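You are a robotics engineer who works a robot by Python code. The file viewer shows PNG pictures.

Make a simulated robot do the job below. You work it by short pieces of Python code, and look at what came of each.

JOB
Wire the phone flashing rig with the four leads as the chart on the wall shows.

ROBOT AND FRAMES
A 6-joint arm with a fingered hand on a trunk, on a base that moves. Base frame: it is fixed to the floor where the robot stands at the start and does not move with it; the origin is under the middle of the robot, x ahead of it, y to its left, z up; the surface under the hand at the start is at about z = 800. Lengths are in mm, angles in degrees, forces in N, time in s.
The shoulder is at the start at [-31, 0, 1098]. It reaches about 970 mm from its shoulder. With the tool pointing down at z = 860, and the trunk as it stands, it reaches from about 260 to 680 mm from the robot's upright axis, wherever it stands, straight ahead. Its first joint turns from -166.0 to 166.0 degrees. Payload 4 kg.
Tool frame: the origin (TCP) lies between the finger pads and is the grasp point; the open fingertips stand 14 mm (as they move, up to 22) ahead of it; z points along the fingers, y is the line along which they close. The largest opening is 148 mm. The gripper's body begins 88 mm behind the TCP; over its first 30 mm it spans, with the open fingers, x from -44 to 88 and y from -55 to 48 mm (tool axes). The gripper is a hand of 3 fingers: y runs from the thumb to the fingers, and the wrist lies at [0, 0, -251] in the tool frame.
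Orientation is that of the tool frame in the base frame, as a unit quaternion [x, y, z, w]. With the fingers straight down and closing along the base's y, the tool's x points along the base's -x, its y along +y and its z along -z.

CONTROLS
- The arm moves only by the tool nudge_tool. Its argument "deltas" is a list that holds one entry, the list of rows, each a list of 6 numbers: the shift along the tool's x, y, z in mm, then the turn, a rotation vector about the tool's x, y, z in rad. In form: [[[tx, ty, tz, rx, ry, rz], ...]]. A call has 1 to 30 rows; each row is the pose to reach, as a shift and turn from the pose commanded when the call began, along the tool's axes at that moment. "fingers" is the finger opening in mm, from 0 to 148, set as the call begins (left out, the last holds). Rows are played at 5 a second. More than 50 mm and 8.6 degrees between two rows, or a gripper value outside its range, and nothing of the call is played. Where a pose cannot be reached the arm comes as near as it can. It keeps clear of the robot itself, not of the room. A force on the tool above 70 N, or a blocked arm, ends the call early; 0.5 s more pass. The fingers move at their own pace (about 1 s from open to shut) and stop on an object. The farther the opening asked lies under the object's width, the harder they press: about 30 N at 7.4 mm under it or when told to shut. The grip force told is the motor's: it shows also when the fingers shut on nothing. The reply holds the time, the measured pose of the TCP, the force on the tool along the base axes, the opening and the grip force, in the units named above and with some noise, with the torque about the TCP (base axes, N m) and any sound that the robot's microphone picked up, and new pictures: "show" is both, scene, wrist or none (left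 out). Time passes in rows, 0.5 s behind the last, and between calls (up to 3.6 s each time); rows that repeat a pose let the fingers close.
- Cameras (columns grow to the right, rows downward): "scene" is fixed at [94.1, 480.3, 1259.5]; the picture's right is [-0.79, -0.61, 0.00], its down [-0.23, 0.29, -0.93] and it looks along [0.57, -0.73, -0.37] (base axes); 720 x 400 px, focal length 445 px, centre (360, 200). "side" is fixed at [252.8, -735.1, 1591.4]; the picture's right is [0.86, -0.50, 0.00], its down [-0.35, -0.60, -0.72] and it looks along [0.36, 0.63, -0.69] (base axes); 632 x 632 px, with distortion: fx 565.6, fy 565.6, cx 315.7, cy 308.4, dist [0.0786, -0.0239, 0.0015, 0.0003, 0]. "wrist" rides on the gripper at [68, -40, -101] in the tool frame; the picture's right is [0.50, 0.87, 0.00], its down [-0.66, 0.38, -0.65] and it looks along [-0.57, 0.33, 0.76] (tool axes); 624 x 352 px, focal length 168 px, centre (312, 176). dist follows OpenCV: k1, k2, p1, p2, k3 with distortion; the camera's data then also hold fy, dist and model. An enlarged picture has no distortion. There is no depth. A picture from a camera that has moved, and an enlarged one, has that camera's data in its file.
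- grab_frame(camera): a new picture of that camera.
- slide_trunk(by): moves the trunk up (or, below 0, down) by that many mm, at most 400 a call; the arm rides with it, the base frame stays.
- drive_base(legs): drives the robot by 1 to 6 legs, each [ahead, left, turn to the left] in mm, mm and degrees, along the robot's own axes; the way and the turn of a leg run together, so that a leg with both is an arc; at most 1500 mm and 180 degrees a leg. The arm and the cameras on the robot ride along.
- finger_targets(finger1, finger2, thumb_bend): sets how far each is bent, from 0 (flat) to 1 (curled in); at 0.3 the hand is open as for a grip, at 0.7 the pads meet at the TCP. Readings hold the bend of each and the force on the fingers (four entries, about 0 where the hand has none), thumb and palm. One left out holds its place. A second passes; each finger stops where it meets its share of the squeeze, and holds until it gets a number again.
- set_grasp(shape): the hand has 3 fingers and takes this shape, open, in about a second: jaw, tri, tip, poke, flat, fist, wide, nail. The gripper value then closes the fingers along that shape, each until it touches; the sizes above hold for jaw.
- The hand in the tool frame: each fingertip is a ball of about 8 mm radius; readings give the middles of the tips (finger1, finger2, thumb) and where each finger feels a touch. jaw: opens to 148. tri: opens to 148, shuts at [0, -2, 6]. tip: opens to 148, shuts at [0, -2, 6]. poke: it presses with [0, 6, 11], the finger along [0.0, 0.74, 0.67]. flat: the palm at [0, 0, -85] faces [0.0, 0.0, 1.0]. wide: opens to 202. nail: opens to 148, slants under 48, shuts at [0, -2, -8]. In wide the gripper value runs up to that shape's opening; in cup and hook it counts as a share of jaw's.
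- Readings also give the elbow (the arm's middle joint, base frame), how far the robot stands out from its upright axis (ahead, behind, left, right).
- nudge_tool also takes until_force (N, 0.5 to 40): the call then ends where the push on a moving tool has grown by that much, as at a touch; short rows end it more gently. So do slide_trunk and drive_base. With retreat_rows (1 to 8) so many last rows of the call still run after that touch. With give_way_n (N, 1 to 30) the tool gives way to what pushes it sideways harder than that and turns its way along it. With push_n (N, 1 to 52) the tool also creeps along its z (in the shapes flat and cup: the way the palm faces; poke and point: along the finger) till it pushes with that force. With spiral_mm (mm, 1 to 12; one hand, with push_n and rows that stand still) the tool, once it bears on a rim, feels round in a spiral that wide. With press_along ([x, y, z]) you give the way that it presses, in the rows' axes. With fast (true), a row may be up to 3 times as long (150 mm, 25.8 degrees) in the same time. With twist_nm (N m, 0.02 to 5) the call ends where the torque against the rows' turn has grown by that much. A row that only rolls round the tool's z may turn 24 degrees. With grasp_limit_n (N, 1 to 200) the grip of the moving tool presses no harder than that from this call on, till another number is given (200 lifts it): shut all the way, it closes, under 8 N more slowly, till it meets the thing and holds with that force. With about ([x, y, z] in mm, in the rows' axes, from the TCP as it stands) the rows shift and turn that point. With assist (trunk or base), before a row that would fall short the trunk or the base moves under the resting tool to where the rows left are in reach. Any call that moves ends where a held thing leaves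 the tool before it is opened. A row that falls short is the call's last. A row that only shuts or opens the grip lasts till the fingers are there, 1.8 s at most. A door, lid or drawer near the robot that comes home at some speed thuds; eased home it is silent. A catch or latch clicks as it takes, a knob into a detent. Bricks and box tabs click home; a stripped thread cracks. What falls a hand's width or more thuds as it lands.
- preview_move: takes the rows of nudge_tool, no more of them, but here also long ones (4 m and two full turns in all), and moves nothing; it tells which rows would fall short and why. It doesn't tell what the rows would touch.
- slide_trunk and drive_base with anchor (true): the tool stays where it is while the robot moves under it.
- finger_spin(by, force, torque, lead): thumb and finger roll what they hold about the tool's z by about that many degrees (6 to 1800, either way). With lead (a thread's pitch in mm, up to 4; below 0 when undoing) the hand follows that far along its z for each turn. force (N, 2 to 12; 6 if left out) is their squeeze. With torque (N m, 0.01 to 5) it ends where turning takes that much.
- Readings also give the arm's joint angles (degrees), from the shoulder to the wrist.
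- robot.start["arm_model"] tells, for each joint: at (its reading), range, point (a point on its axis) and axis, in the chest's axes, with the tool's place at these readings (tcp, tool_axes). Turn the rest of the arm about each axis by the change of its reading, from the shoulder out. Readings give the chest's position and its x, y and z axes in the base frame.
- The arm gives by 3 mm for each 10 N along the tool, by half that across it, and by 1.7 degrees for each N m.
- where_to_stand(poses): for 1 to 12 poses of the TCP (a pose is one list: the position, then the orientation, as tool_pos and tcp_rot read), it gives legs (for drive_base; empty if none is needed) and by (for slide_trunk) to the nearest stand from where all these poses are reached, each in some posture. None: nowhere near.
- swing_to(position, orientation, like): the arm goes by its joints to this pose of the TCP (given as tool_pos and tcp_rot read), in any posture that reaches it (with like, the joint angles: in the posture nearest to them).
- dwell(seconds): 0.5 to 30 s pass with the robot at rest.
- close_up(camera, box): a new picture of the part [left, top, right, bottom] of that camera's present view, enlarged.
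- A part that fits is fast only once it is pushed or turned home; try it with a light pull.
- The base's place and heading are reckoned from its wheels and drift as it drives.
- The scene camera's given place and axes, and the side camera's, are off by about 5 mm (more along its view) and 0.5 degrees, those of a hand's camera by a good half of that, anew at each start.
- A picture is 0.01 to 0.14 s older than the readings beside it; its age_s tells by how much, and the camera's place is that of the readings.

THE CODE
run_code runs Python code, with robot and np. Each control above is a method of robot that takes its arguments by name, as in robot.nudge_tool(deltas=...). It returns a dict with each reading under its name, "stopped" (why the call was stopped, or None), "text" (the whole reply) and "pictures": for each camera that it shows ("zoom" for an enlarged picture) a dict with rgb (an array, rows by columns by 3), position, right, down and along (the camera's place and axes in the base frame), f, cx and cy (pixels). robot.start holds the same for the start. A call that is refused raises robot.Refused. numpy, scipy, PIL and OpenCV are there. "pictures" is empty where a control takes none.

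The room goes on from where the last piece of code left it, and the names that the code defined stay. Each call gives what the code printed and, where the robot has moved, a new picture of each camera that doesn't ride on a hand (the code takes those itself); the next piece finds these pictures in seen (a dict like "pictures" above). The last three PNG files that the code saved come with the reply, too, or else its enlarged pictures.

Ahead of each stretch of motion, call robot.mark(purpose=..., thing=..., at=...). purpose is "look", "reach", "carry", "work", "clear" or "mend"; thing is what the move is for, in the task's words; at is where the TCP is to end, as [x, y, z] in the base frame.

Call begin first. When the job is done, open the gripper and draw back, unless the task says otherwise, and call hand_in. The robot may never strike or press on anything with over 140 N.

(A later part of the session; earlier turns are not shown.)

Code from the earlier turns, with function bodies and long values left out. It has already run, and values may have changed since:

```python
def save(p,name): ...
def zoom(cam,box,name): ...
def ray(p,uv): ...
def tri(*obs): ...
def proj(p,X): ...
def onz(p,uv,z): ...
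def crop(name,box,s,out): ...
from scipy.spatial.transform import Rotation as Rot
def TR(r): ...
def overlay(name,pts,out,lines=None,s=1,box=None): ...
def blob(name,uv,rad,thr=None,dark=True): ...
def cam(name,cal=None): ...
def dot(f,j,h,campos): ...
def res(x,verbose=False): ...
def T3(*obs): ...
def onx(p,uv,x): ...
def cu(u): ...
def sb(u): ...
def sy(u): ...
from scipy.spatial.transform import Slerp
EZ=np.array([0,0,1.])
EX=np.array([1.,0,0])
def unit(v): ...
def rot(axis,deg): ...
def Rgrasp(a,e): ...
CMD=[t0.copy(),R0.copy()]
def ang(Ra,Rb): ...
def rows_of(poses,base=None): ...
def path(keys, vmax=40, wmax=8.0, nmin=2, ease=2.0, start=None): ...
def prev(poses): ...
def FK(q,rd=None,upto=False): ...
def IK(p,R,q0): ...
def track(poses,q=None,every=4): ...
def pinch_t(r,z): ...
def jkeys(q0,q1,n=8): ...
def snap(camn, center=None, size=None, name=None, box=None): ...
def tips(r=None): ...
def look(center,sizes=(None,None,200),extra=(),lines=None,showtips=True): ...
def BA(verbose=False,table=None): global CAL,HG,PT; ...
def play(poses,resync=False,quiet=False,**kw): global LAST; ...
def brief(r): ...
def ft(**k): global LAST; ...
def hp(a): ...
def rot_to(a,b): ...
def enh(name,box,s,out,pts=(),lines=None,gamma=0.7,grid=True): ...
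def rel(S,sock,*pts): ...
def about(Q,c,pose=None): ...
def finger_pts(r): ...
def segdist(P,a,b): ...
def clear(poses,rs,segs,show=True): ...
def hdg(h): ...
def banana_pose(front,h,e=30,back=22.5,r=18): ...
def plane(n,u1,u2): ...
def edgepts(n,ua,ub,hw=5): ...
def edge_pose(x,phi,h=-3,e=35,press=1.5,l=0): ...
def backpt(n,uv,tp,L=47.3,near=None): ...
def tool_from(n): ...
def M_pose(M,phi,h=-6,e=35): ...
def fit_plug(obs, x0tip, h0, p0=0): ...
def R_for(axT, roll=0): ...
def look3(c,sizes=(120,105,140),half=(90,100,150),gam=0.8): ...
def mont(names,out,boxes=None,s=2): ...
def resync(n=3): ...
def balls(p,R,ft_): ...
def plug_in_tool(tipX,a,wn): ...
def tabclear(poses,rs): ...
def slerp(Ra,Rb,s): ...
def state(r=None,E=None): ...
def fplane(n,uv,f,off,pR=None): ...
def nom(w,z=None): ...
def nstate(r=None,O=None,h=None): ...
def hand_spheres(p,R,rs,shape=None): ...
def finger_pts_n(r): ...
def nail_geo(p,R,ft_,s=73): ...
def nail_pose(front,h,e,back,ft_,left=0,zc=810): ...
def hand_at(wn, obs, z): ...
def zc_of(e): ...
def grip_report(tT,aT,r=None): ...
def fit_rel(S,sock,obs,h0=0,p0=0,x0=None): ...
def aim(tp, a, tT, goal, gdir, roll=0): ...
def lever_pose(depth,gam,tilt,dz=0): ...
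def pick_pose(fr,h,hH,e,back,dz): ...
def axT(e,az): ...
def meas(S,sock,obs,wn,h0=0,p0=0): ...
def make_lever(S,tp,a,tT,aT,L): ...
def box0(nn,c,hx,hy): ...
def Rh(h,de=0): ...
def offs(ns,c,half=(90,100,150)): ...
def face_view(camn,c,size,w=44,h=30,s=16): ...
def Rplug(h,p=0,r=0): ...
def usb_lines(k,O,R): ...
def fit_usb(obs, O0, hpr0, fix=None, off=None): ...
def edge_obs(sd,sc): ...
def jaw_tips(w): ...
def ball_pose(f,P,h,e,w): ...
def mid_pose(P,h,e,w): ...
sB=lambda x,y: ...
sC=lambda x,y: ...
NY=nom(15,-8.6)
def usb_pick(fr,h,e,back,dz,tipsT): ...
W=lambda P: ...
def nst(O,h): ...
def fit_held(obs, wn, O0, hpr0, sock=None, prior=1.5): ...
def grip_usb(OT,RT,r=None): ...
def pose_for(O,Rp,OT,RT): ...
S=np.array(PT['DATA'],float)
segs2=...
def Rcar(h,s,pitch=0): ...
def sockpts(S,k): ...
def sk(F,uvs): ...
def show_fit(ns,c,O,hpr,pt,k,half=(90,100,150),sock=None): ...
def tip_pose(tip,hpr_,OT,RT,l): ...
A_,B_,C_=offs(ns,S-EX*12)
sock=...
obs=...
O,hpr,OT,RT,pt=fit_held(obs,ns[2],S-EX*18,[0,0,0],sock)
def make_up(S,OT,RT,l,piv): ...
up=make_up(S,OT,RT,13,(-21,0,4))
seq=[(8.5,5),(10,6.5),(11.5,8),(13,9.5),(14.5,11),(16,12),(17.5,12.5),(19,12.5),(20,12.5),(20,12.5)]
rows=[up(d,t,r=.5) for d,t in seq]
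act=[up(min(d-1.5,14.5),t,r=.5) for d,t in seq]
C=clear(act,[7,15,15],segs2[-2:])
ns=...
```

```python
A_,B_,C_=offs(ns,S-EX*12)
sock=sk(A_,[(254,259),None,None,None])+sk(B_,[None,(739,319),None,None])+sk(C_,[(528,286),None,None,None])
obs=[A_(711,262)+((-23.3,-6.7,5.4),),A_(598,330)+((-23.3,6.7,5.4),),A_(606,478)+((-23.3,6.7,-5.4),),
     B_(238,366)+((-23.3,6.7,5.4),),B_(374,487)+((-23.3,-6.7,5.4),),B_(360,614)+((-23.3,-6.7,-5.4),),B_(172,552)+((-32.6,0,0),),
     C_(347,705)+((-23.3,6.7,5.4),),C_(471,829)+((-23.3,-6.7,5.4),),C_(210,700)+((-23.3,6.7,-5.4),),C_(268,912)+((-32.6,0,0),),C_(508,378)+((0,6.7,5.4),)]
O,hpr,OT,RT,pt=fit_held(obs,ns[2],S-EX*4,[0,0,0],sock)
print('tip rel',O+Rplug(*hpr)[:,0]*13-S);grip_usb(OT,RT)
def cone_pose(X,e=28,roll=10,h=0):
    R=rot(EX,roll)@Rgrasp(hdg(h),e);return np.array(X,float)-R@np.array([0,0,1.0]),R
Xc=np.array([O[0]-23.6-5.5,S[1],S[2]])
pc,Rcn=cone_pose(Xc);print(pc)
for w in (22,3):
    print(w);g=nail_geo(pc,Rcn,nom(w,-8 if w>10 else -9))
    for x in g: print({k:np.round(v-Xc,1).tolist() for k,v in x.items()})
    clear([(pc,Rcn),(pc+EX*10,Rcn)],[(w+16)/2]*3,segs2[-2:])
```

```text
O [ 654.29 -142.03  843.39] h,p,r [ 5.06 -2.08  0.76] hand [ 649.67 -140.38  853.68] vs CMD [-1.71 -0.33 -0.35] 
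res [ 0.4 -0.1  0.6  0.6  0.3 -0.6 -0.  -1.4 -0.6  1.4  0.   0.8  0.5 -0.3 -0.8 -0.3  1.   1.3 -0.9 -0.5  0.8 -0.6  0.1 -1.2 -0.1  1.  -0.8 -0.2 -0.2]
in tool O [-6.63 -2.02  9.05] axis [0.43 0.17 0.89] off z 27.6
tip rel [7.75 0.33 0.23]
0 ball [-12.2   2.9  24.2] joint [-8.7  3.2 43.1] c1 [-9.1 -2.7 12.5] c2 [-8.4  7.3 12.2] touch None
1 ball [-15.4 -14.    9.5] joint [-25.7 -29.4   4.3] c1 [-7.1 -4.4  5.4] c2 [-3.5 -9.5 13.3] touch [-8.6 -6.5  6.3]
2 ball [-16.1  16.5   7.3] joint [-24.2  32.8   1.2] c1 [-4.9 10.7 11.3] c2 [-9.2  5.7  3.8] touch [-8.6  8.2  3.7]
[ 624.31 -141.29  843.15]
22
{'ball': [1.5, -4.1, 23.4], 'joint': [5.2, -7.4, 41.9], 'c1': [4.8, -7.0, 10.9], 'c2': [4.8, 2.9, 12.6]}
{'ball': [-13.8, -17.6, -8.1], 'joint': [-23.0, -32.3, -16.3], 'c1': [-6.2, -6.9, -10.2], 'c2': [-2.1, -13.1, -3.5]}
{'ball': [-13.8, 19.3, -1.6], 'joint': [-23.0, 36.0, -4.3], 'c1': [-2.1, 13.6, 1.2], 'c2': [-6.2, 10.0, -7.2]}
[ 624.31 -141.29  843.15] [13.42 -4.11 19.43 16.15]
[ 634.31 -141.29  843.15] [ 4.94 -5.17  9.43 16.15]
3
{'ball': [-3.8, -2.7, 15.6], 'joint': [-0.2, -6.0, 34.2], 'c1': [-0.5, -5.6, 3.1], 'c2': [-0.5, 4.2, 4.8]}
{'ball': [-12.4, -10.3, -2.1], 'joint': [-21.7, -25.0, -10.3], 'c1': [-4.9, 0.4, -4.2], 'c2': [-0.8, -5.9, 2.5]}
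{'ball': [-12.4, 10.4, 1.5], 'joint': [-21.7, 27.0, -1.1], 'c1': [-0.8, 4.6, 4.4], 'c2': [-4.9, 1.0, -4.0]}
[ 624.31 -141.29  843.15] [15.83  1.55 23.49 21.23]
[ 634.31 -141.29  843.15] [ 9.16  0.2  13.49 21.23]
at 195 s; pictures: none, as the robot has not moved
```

```python
CMD[0]=CMD[0]+np.array([0.8,-0.3,-0.3])   # part of the offset is give under the push
c0,Rc=CMD[0].copy(),CMD[1].copy()
pc,Rcn=cone_pose(Xc,28,12)
R1=slerp(Rc,Rcn,0.4) if 'slerp' in globals() else Rc
R1=Slerp([0,1],Rot.from_matrix([Rc,Rcn]))([0.3,0.7]).as_matrix()
rows=[(c0-EX*3,Rc),(c0-EX*5,Rc),(c0-EX*12-EZ*0.5,Rc),(np.array([631,-140.8,851.5]),R1[0]),(np.array([625.5,-141.1,847.5]),R1[1]),(pc+EZ*1,Rcn),(pc,Rcn)]
robot.mark(purpose='mend',thing='regrip the yellow plug behind its body',at=pc.tolist())
r=play(rows,fingers=17)
ns=look3(S-EX*28)
```

```text
t 197.0 stopped None pos [ 625.4 -138.4  841.2] err [ 1.09  2.91 -1.95] angerr 0.65 F [-1.2, -0.2, 1.3] T [-0.01, 0.0, 0.01] w 17.4 ff 0.0 [0.0, 0.1, 0.1, 0.0, 0.0, 0.1] bend [0.71, 0.71, 0.59] tips [[15.3, 9.0, -8.4], [-15.1, 8.3, -8.5], [0.0, -16.0, -7.6]] q [-9.9, 43.4, 0.0, 121.9, 4.5, -56.2, 71.2]
['scene298', 'side299', 'wrist300'] [ 624.51 -141.72  840.3 ]
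at 197 s; pictures: scene, side, a.png, b.png, c.png
```

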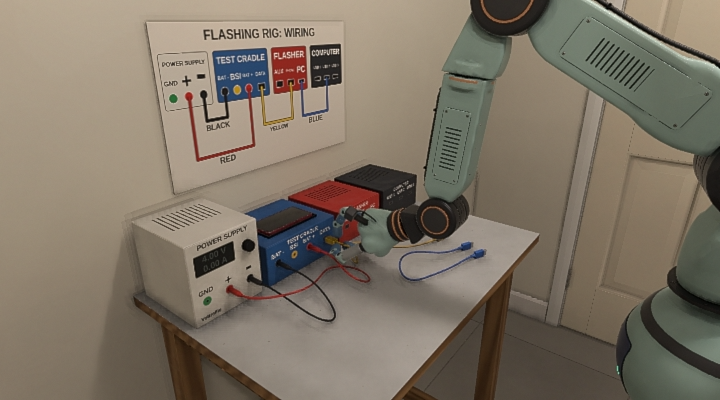

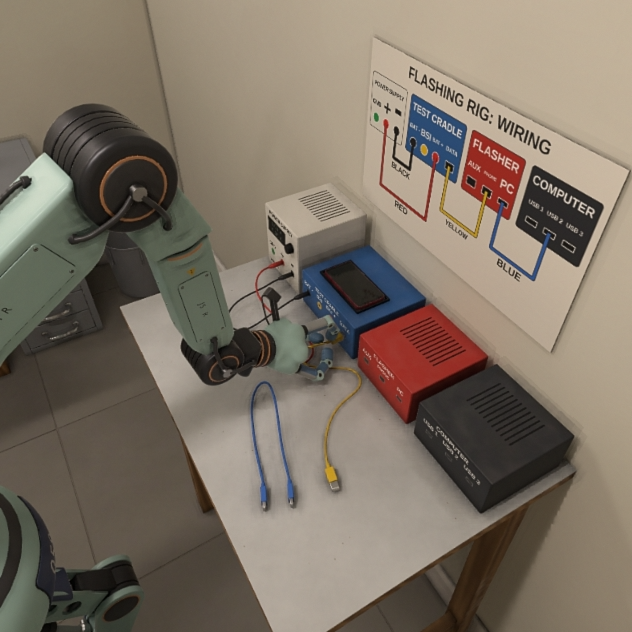

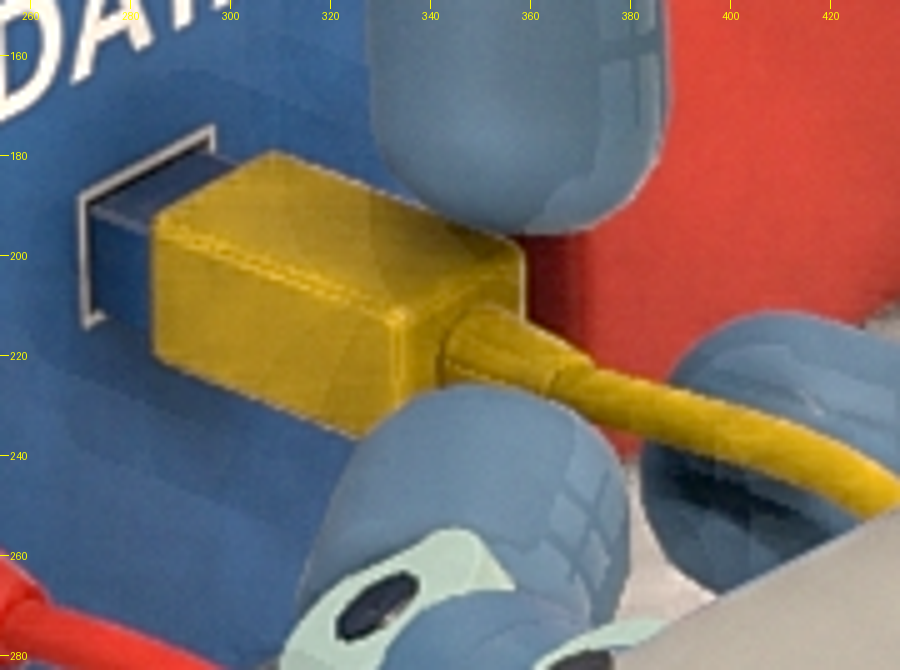

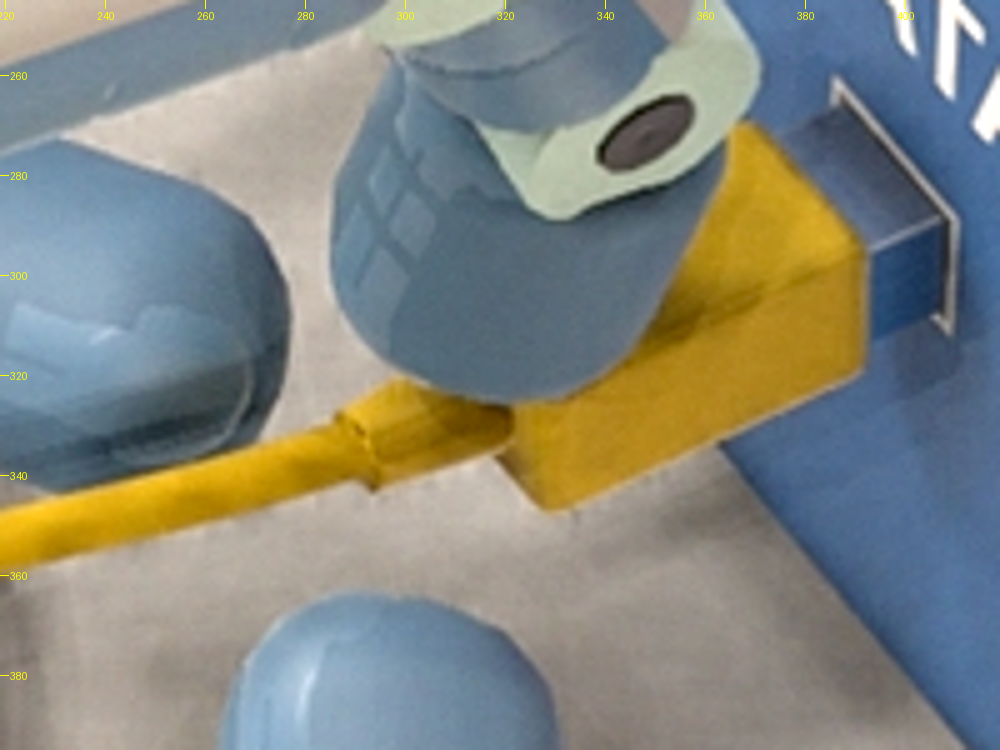

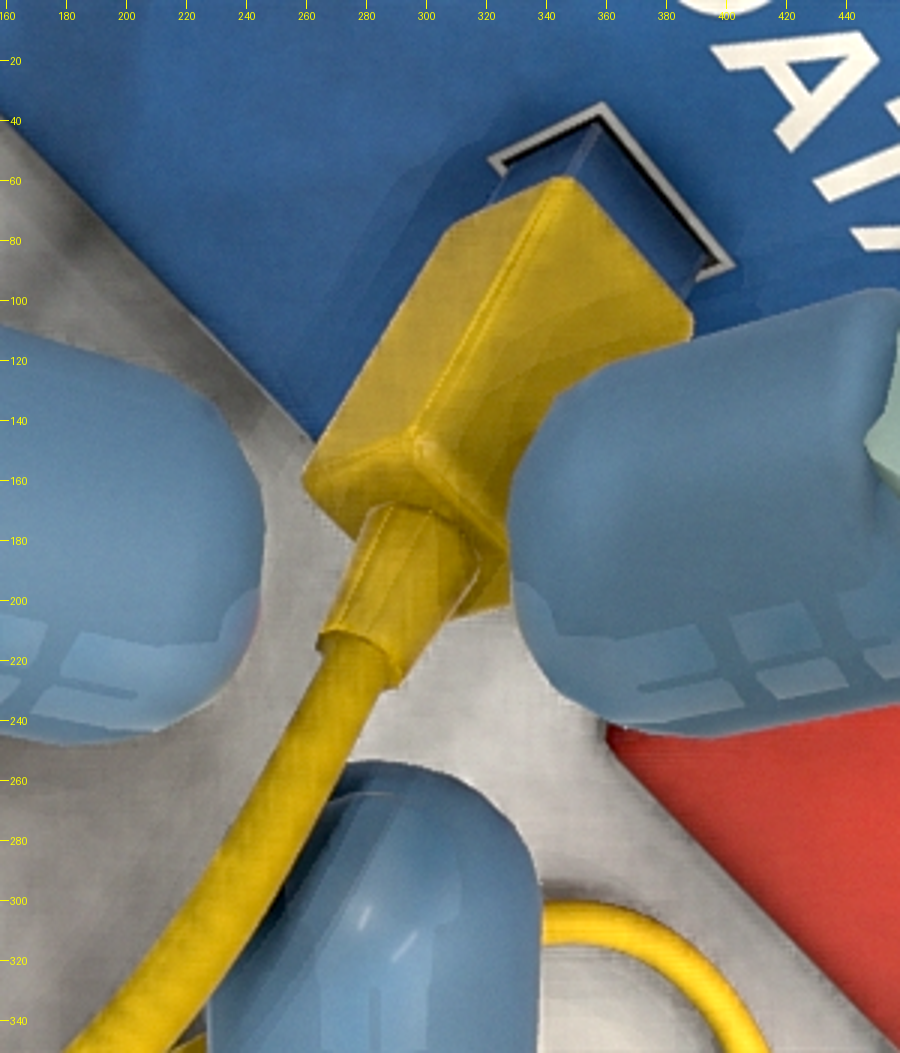

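```python
A_,B_,C_=offs(ns,S-EX*28)
sock=sk(A_,[(79,194),(215,124),None,(85,330)])+sk(B_,[(835,74),(960,219),(952,336),None])+sk(C_,[(603,101),(736,266),None,(487,159)])
obs=[A_(526,245)+((-23.3,-6.7,5.4),),A_(398,315)+((-23.3,6.7,5.4),),A_(151,219)+((0,6.7,5.4),),A_(154,354)+((0,6.7,-5.4),),A_(273,149)+((0,-6.7,5.4),),
     B_(745,120)+((0,6.7,5.4),),B_(868,243)+((0,-6.7,5.4),),B_(864,372)+((0,-6.7,-5.4),),B_(551,514)+((-23.3,-6.7,-5.4),),B_(355,455)+((-32.6,0,0),),
     C_(418,440)+((-23.3,6.7,5.4),),C_(299,480)+((-23.3,6.7,-5.4),),C_(358,663)+((-32.6,0,0),),C_(568,176)+((0,6.7,5.4),),C_(696,325)+((0,-6.7,5.4),)]
O,hpr,OT,RT,pt=fit_held(obs,ns[2],S-EX*5,[0,0,0],sock)
print('tip rel',O+Rplug(*hpr)[:,0]*13-S);grip_usb(OT,RT)
print('aperture in plug frame',RT.T@(np.array([0,0,1.])-OT))
```

```text
O [ 653.55 -141.1   842.48] h,p,r [ 0.46  1.17 -0.66] hand [ 623.2  -140.58  842.93] vs CMD [-1.11  0.74 -0.22] 
res [ 1.1  0.2  1.7  0.7 -0.5  0.1 -0.5  0.7  0.4 -0.   1.2 -1.5  0.5  1.   0.8 -0.3 -1.5  1.2 -0.4 -1.  -1.   0.5 -0.2  0.9  1.1 -1.1  0.  -1.1  0.6 -0.6 -0.4  0.2  0.6  0.9 -0.6 -0.1 -0.5  0.3 -0.1]
in tool O [11.79  7.51 26.95] axis [0.43 0.23 0.87] off z 29.1
tip rel [7.07 0.22 0.06]
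0 ball [-28.5  -4.3  22.8] joint [-24.5  -8.5  41.1] c1 [-25.5  -6.6  10.1] c2 [-25.3   3.2  12.3] touch None
1 ball [-43.7 -14.8  -7. ] joint [-53.2 -29.  -15.6] c1 [-36.1  -4.   -8.7] c2 [-31.9 -10.6  -2.4] touch None
2 ball [-42.   17.6   0.7] joint [-51.2  34.4  -1. ] c1 [-30.4  11.6   3. ] c2 [-34.7   8.4  -5.5] touch None
aperture in plug frame [-29.46   0.85   0.6 ]
at 197 s; pictures: none, as the robot has not moved
```

```python
CMD[0]=pt.copy();c0,Rc=CMD[0].copy(),CMD[1].copy();c0=c0+np.array([0,-0.6,-0.3])
rows=[(c0+EX*d,Rc) for d in (0.5,1.5,3.5,6,8.5,11,13,15,17,18.5,18.5)]
robot.mark(purpose='work',thing='yellow lead plug into cradle DATA',at=(c0+EX*11.5).tolist())
r=play(rows,fingers=3,grasp_limit_n=8,until_force=16)
ns=look3(S-EX*20)
```

```text
t 200.2 stopped stopped in row 10: the force on the tool changed by as much as was asked; the commanded pose now lies on the row's line, as far along as the tool got pos [ 631.3 -138.8  841. ] err [ 0.    2.38 -1.63] angerr 0.39 F [-4.8, 1.2, 0.0] T [-0.01, 0.04, -0.06] w 4.5 ff 5.1 [2.7, 3.3, 0.0, 0.0, 2.1, 0.1] bend [0.75, 0.74, 0.63] tips [[6.5, 4.3, -10.4], [-7.7, 4.4, -9.1], [-0.3, -10.6, -8.6]] q [-9.6, 43.8, 0.0, 120.7, 4.0, -55.5, 71.4]
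  extra {'touch': [[2.8, 1.6, -3.5], [-2.2, 1.7, -5.0], [-0.1, -3.8, -5.2]], 'heard': 'snap'}
['scene301', 'side302', 'wrist303'] [ 632.   -141.13  839.58]
at 200 s; pictures: scene, side, a.png, b.png, c.png
```

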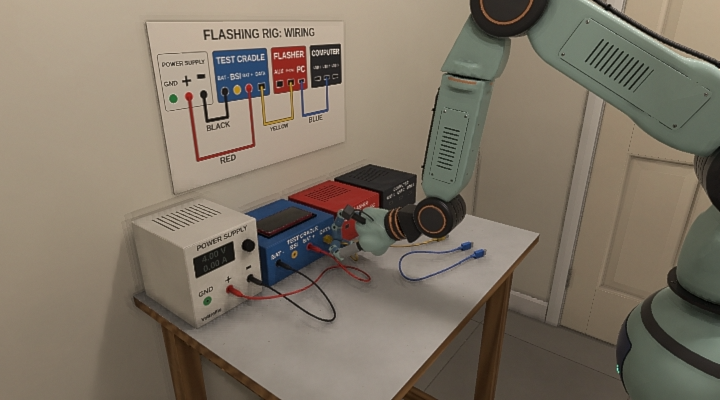

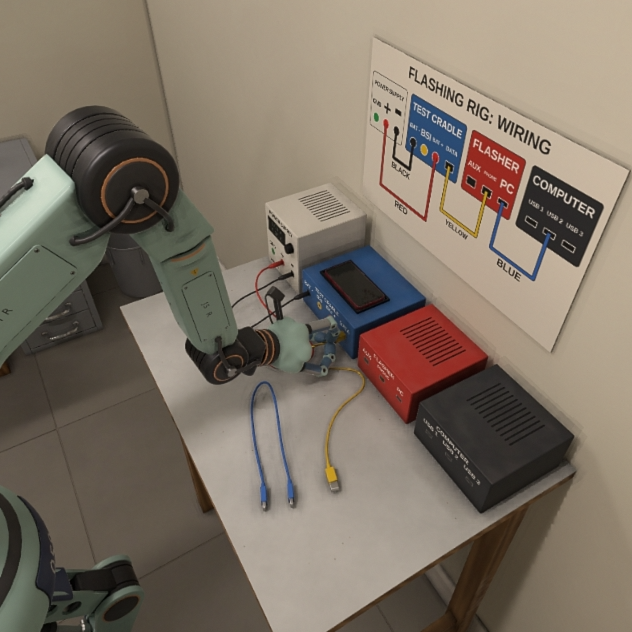

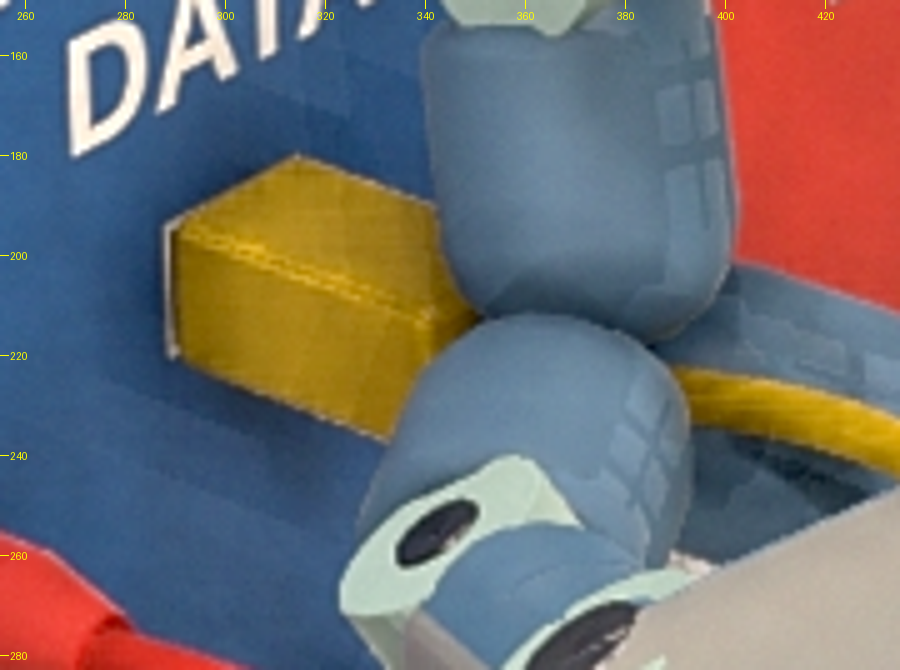

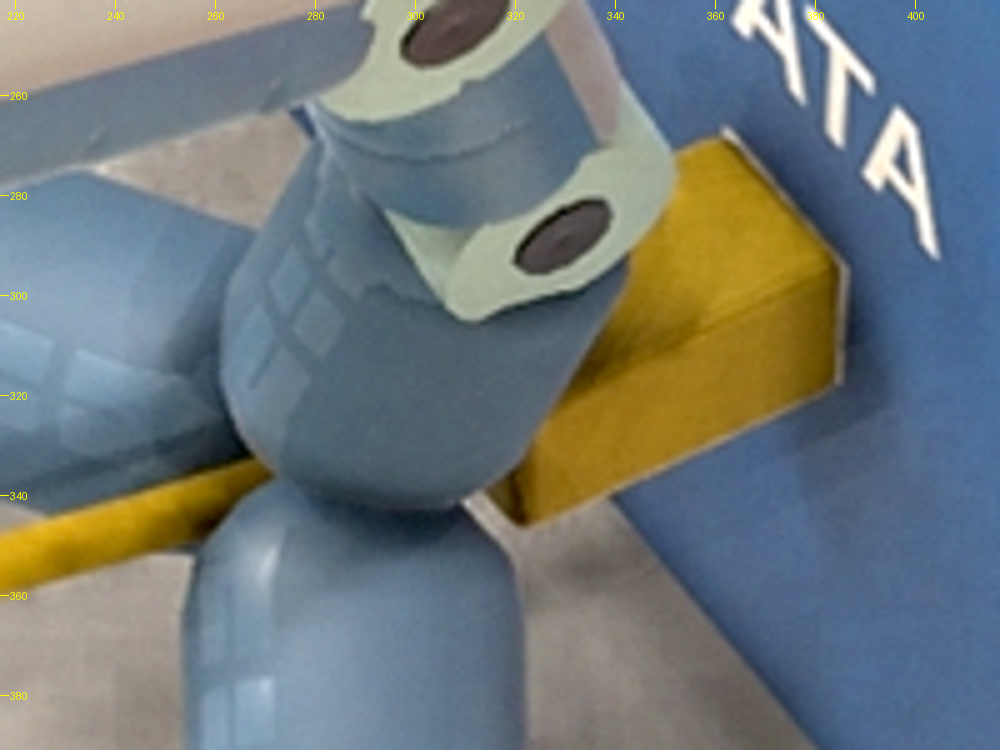

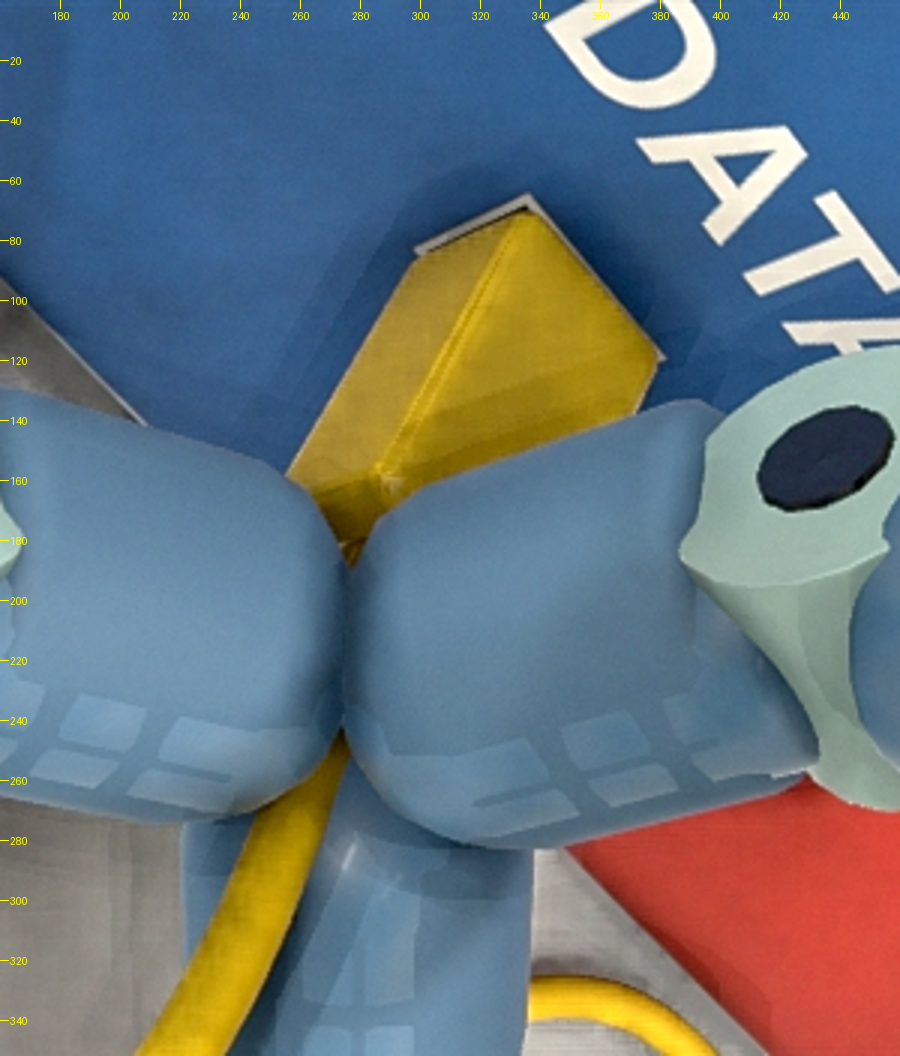

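```python
p0,R0_=CMD[0].copy(),CMD[1].copy()
rows=[(p0-EX*d,R0_) for d in (2.5,4.6,4.6,4.6)]
robot.mark(purpose='work',thing='light pull on yellow plug in DATA',at=rows[-1][0].tolist())
r=play(rows)
n=snap('side',S-EX*20,105);u=proj(cam(n),S-EX*20);enh(n,(int(u[0]-100),int(u[1]-75),int(u[0]+100),int(u[1]+75)),4,'a.png')
cA=onz(cam(snap('side')),(331,476),808);print(cA)
sd=snap('side',cA,105);sc=snap('scene',cA,120)
enh(sd,(150,130,480,480),3,'b.png',gamma=0.8);enh(sc,(200,100,520,300),4,'c.png',gamma=0.8)
```

```text
t 201.3 stopped None pos [ 629.7 -139.2  840.5] err [ 3.    1.98 -2.13] angerr 0.41 F [1.6, 1.0, -0.1] T [0.0, 0.03, -0.02] w 3.1 ff 0.8 [0.6, 0.1, 0.0, 0.0, 0.0, 0.0] bend [0.75, 0.74, 0.63] tips [[6.5, 3.3, -9.3], [-7.2, 4.8, -8.4], [-0.6, -10.1, -7.3]] q [-9.6, 43.6, 0.0, 121.2, 4.0, -55.9, 71.4]
  extra {'mean force': [1.56, 1.26, 0.62], 'touch': [[1.4, 1.9, -4.1], None, None]}
[ 499.71 -357.65  808.  ]
at 202 s; pictures: scene, side, a.png, b.png, c.png
```

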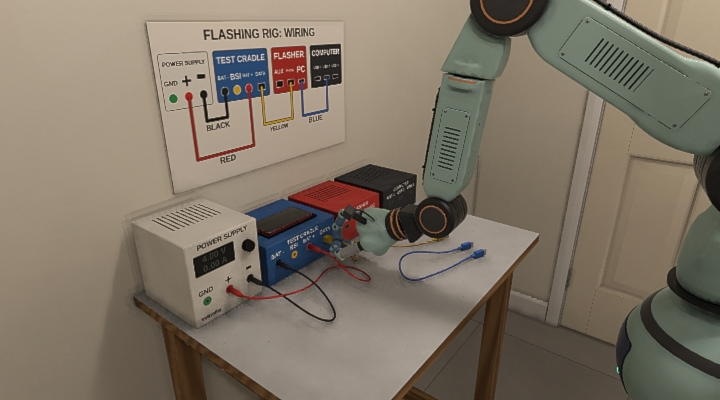

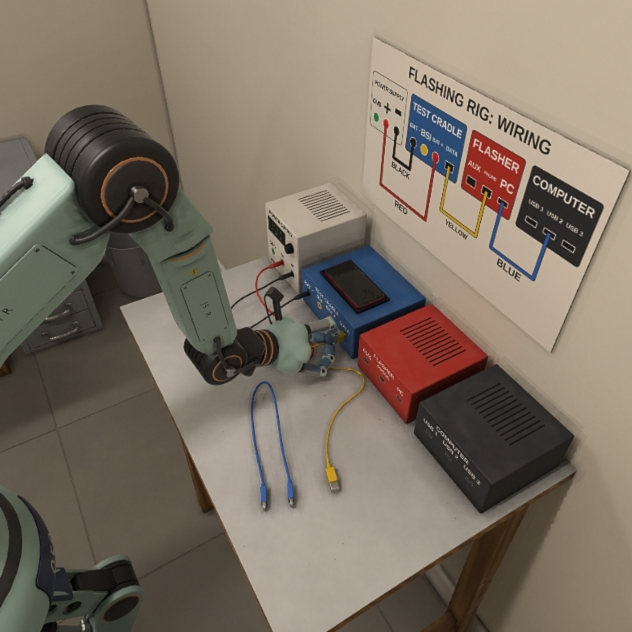

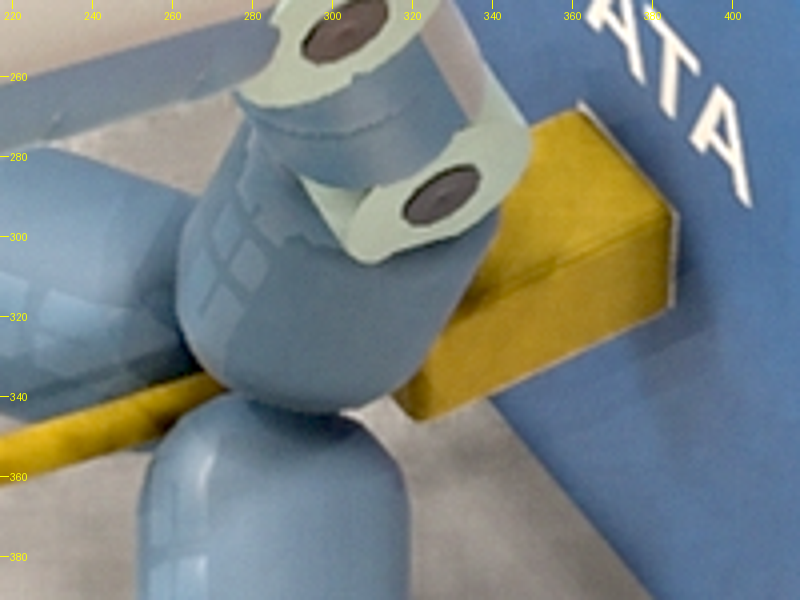

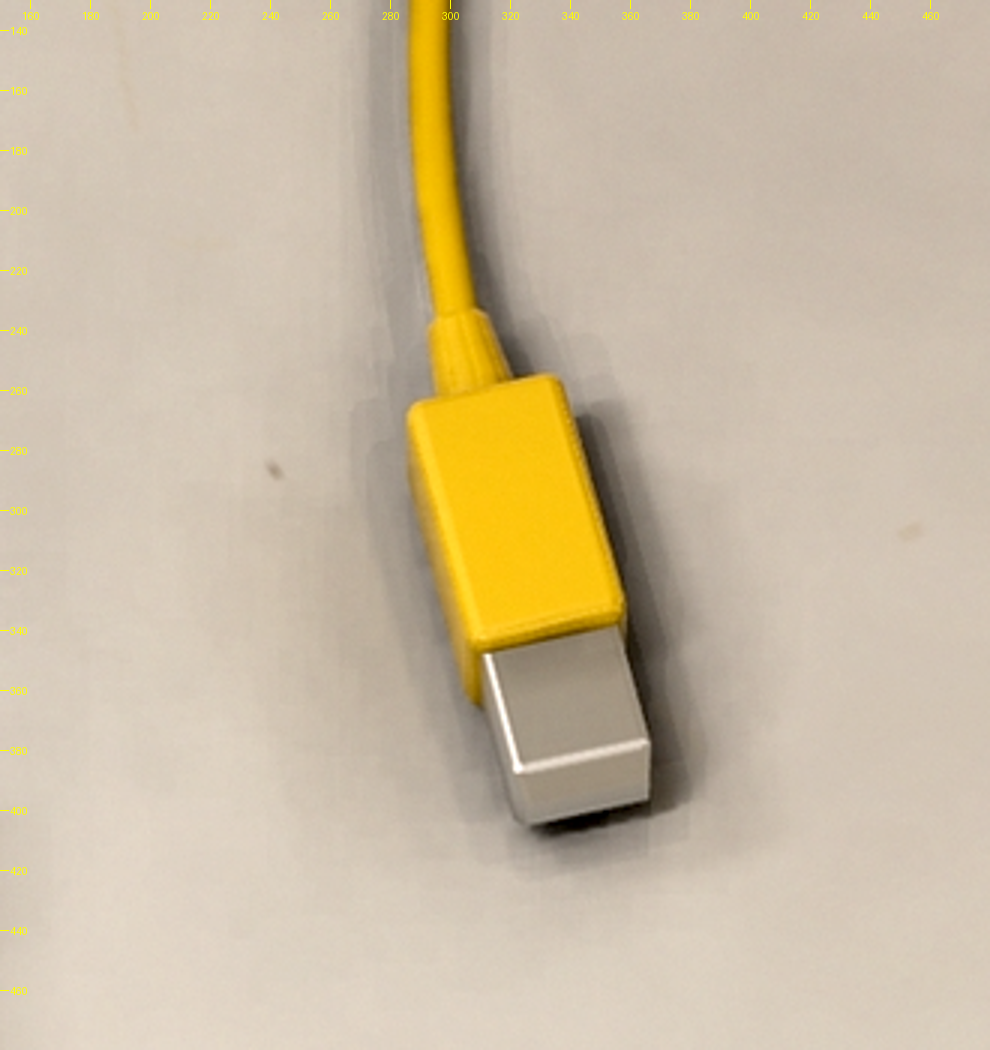

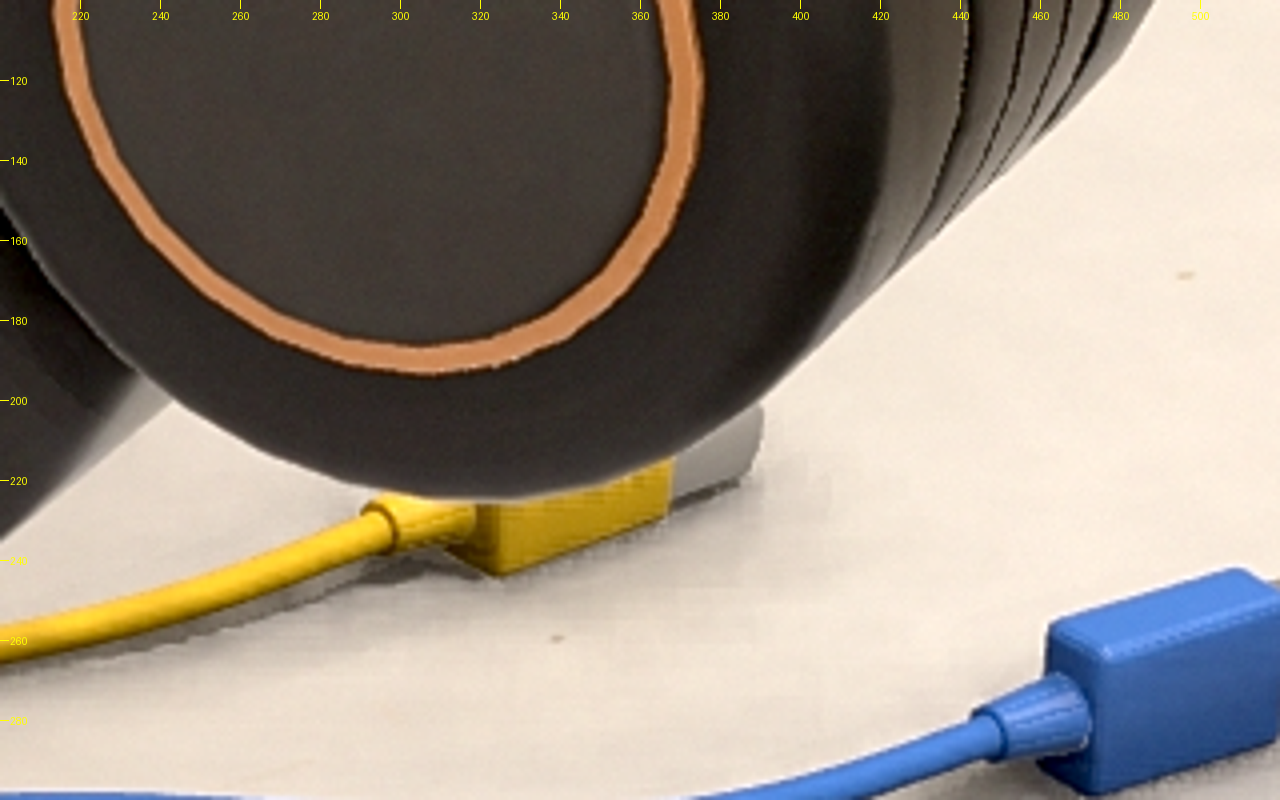

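```python
sB=lambda x,y:(sd,np.array([150,130])+np.array([x,y])/3)
sC=lambda x,y:(sc,np.array([200,100])+np.array([x,y])/4)
YA=fit_usb([sB(516,771)+((11.2,-6,4),),sB(650,738)+((11.2,6,4),),sB(481,654)+((0,-6,4),),sB(617,627)+((0,6,4),),sB(470,648)+((0,-6.7,5.4),),sB(625,612)+((0,6.7,5.4),),sB(406,402)+((-23.3,-6.7,5.4),),sB(560,372)+((-23.3,6.7,5.4),),
            sC(500,579)+((-23.3,-6.7,-5.4),),sC(670,517)+((0,-6.7,-5.4),),sC(378,527)+((-32.6,0,0),)],[497,-368,806.2],[-108,0,0],{4:0,5:0})
p0,R0_=CMD[0].copy(),CMD[1].copy()
rows=[(p0+EX*0.5,R0_),(p0+EX*0.5,R0_)]+[(p0-EX*d,R0_) for d in (1.2,1.8,1.8,1.8)]
r=play(rows,fingers=0,grasp_limit_n=12)
n=snap('side',S-EX*20,105);u=proj(cam(n),S-EX*20);enh(n,(int(u[0]-100),int(u[1]-75),int(u[0]+100),int(u[1]+75)),4,'a.png')
```

```text
O [ 498.16 -366.66  806.73] h,p,r [-107.55    0.      0.  ] res [-1.3  0.2  0.7  1.4 -0.4 -0.7  0.6 -1.3  0.7 -1.   0.7  0.2  0.3  0.1 -0.2 -0.2 -0.1  0.6  1.4  0.1  1.   0.7]
t 203.2 stopped None pos [ 629.6 -139.6  841.4] err [ 4.7   1.58 -1.23] angerr 0.41 F [3.3, 0.5, 1.4] T [0.01, -0.02, -0.01] w 1.2 ff 5.3 [2.9, 0.0, 0.0, 0.0, 0.0, 0.0] bend [0.75, 0.74, 0.63] tips [[7.0, 3.7, -9.7], [-6.7, 3.6, -8.3], [-0.7, -8.3, -8.7]] q [-9.6, 43.5, 0.0, 121.4, 4.0, -56.0, 71.4]
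  extra {'mean force': [4.0, 1.41, 0.93], 'touch': [[3.0, 1.0, -3.9], None, None]}
at 203 s; pictures: scene, side, a.png
```

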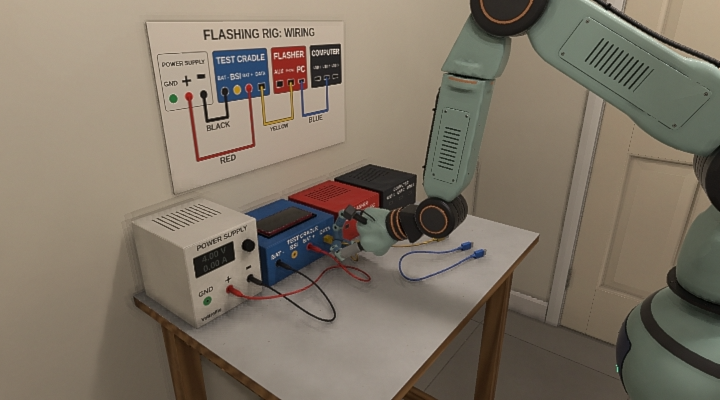

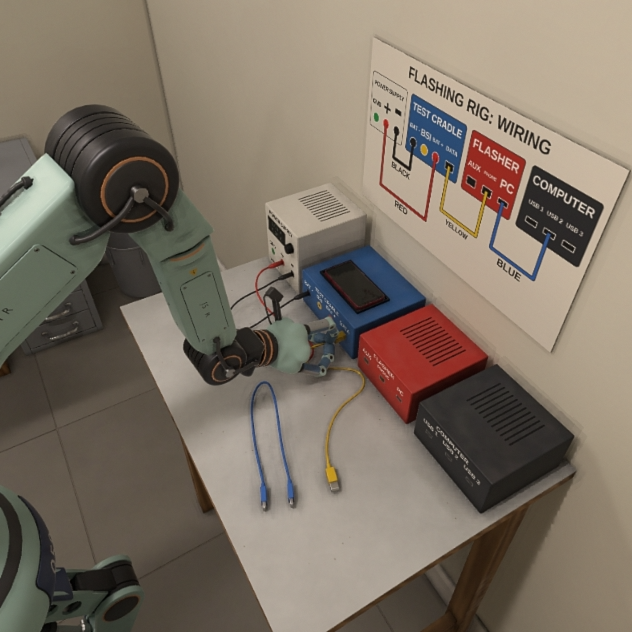

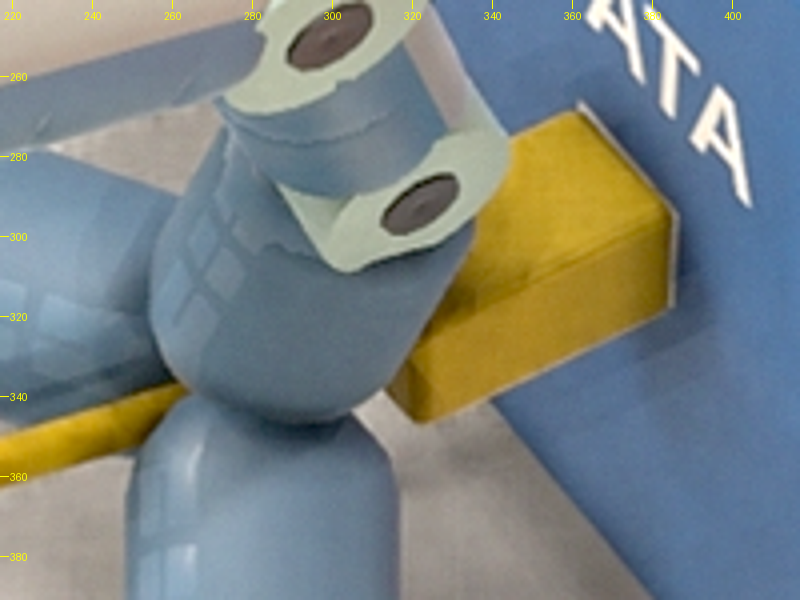

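```python
CMD[0]=CMD[0]+EX*1.5
c0,Rc=CMD[0].copy(),CMD[1].copy()
hB=YA[1][0];frB=YA[0].copy();frB[2]=806.0
pP,RP=usb_pick(frB,hB,44,23.8,-0.3,NY);pH=pP+EZ*15
k1=(c0+np.array([-4,0,13]),Rc)
rowsA=[(c0+EX*1,Rc),(c0+np.array([0.5,0,1.5]),Rc),(c0+np.array([-1,0,6]),Rc),k1]
keys=[(c0+np.array([-22,-8,38]),rot(EZ,-5)@Rc),(np.array([560,-225,890.]),Rgrasp(hdg(-40),40)),(np.array([520,-315,875.]),Rgrasp(hdg(-85),44)),(pH+EZ*13,RP),(pH,RP)]
rows=path(keys,vmax=38,wmax=8.2,start=k1)
print(len(rows));track(rows,every=3)
robot.mark(purpose='clear',thing='yellow lead plug in cradle DATA',at=k1[0].tolist())
r=play(rowsA,fingers=20)
robot.mark(purpose='reach',thing='yellow lead, second plug',at=pP.tolist())
r=play(rows,fingers=24)
ns=look3(frB-hdg(hB)*8+EZ*5,half=(120,130,170))
```

```text
17
0 [ 617.67 -142.88  862.96] [-10.1   39.99   0.   124.74   5.82 -56.31  71.06] 0.0
3 [ 581.73 -178.09  887.35] [-16.4   32.15   0.   128.13  37.22 -48.43  58.89] 0.0
6 [ 558.6  -227.78  889.98] [-18.26  30.78   0.   121.36  76.41 -44.98  34.15] 0.0
9 [ 537.49 -274.26  885.16] [-15.95  33.22   0.   113.92 100.53 -50.31  28.18] 0.0
12 [ 517.89 -319.71  873.46] [-10.73  37.53   0.   104.38 119.48 -57.3   25.01] 0.0
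15 [ 501.39 -356.44  835.8 ] [ -5.1   45.66   0.    94.11 131.21 -63.72  27.86] 0.0
16 [ 501.39 -356.44  826.9 ] [ -5.09  46.75   0.    93.75 130.93 -63.24  28.46] 0.0
t 204.4 stopped None pos [ 623.4 -141.3  852.9] err [ 1.   -0.12 -2.73] angerr 0.41 F [-0.2, 0.3, 0.2] T [0.01, -0.04, -0.01] w 19.6 ff 0.1 [0.0, 0.0, 0.1, 0.0, 0.0, 0.1] bend [0.7, 0.7, 0.58] tips [[16.5, 9.1, -8.1], [-15.6, 9.3, -8.0], [0.6, -18.4, -8.8]] q [-9.7, 41.5, 0.0, 123.1, 4.1, -55.7, 71.4]
t 208.2 stopped None pos [ 500.7 -355.8  826.3] err [-0.69  0.64 -0.6 ] angerr 0.66 F [0.0, -0.6, -0.1] T [-0.03, -0.03, 0.0] w 22.5 ff 0.1 [0.1, 0.0, 0.0, 0.1, 0.1, 0.1] bend [0.69, 0.69, 0.57] tips [[17.8, 10.1, -8.0], [-17.4, 10.0, -8.7], [-0.8, -20.0, -6.8]] q [-5.1, 47.0, 0.0, 93.2, 131.7, -63.8, 27.7]
['scene309', 'side310', 'wrist311'] [ 498.46 -356.83  824.32]
at 208 s; pictures: scene, side, a.png, b.png, c.png
```

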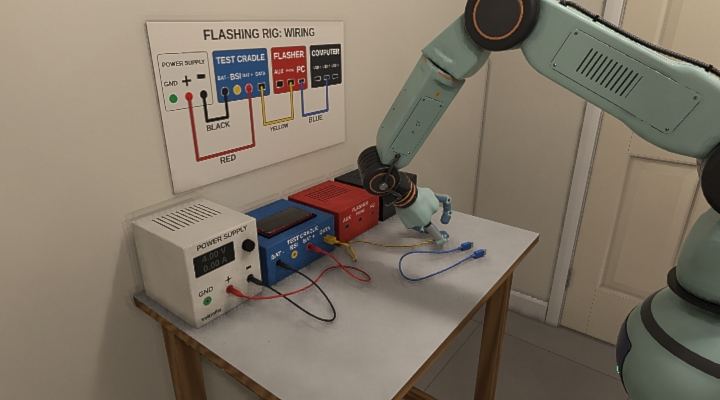

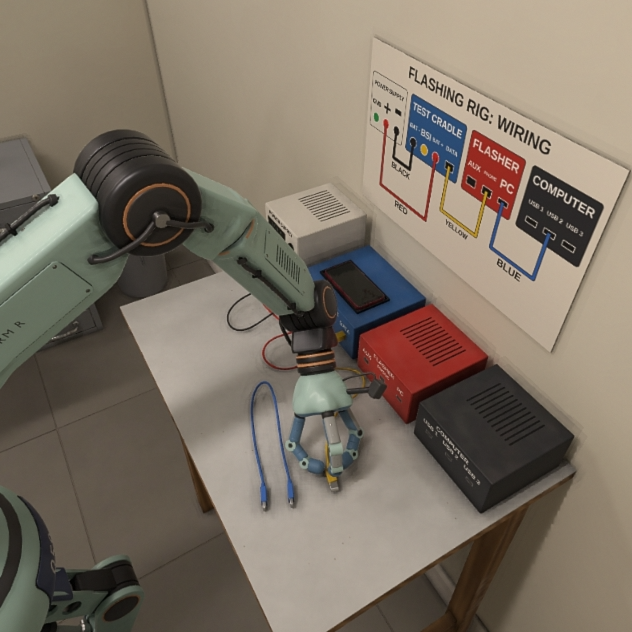

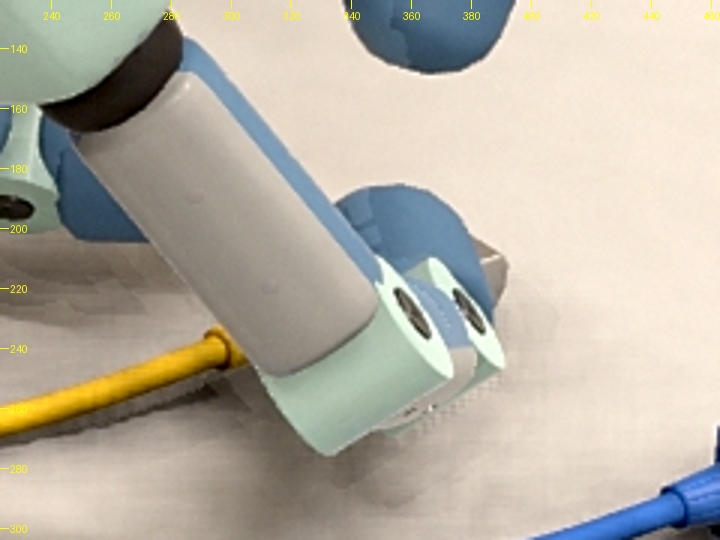

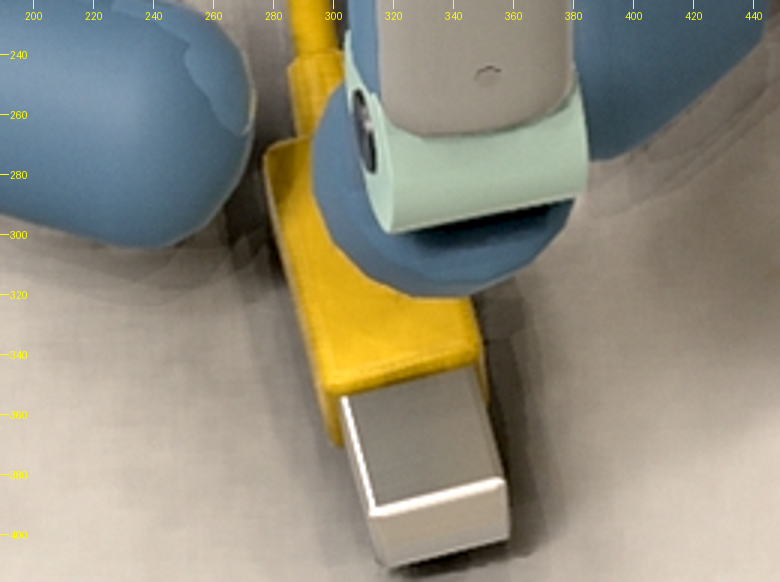

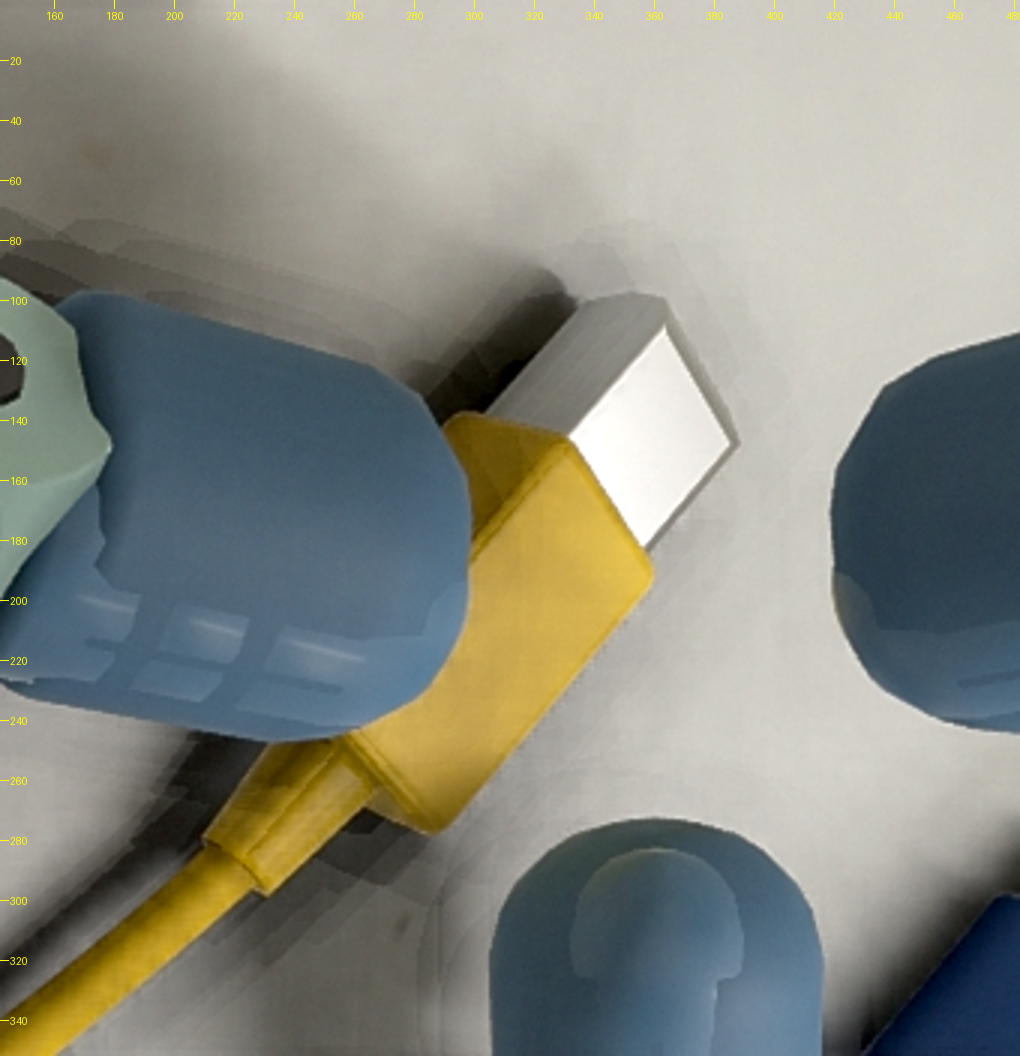

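```python
A_,B_,C_=offs(ns,frB-hdg(hB)*8+EZ*5,half=(120,130,170))
obs=[C_(665,324)+((11.2,6,4),),C_(740,443)+((11.2,-6,4),),C_(568,436)+((0,6,4),),C_(646,550)+((0,-6,4),),C_(566,435)+((0,6.7,5.4),),C_(657,574)+((0,-6.7,5.4),),C_(437,837)+((-23.3,-6.7,5.4),),C_(458,410)+((0,6.7,-5.4),),C_(581,301)+((11.2,6,-4),),C_(234,868)+((-32.6,0,0),),
     B_(372,515)+((11.2,-6,4),),B_(505,480)+((11.2,6,4),),B_(340,398)+((0,-6,4),),B_(472,366)+((0,6,4),),B_(263,146)+((-23.3,-6.7,5.4),),B_(332,447)+((0,-6.7,-5.4),),A_(221,348)+((-32.6,0,0),),A_(502,256)+((11.2,-6,4),)]
O,hpr,OT,RT,pt=fit_held(obs,ns[2],frB,[hB,0,0])
M3=np.array([hdg(hB),hdg(hB+90),EZ]).T;print((pt-CMD[0])@M3,(O-frB)@M3)
```

```text
O [ 497.76 -366.5   807.18] h,p,r [-107.77   -0.35    4.93] hand [ 502.01 -357.09  827.81] vs CMD [ 0.62 -0.65  0.91] 
res [-0.4 -2.1 -0.1  0.7 -2.2 -0.1 -1.   3.1  0.3 -0.9  0.7  0.2  0.9  0.8  0.6 -0.9  0.2 -0.   1.1 -0.6 -1.4  0.3  0.9  0.3 -1.3 -0.8  1.  -1.7 -0.  -0.1  1.1  1.7 -0.9  0.4  1.4  0.1  0.3 -0.3  0.4]
in tool O [-7.29 -2.81 21.71] axis [0.6  0.35 0.72] off z 43.7
[0.43 0.79 0.91] [-0.03 -0.42  1.18]
at 208 s; pictures: none, as the robot has not moved
```

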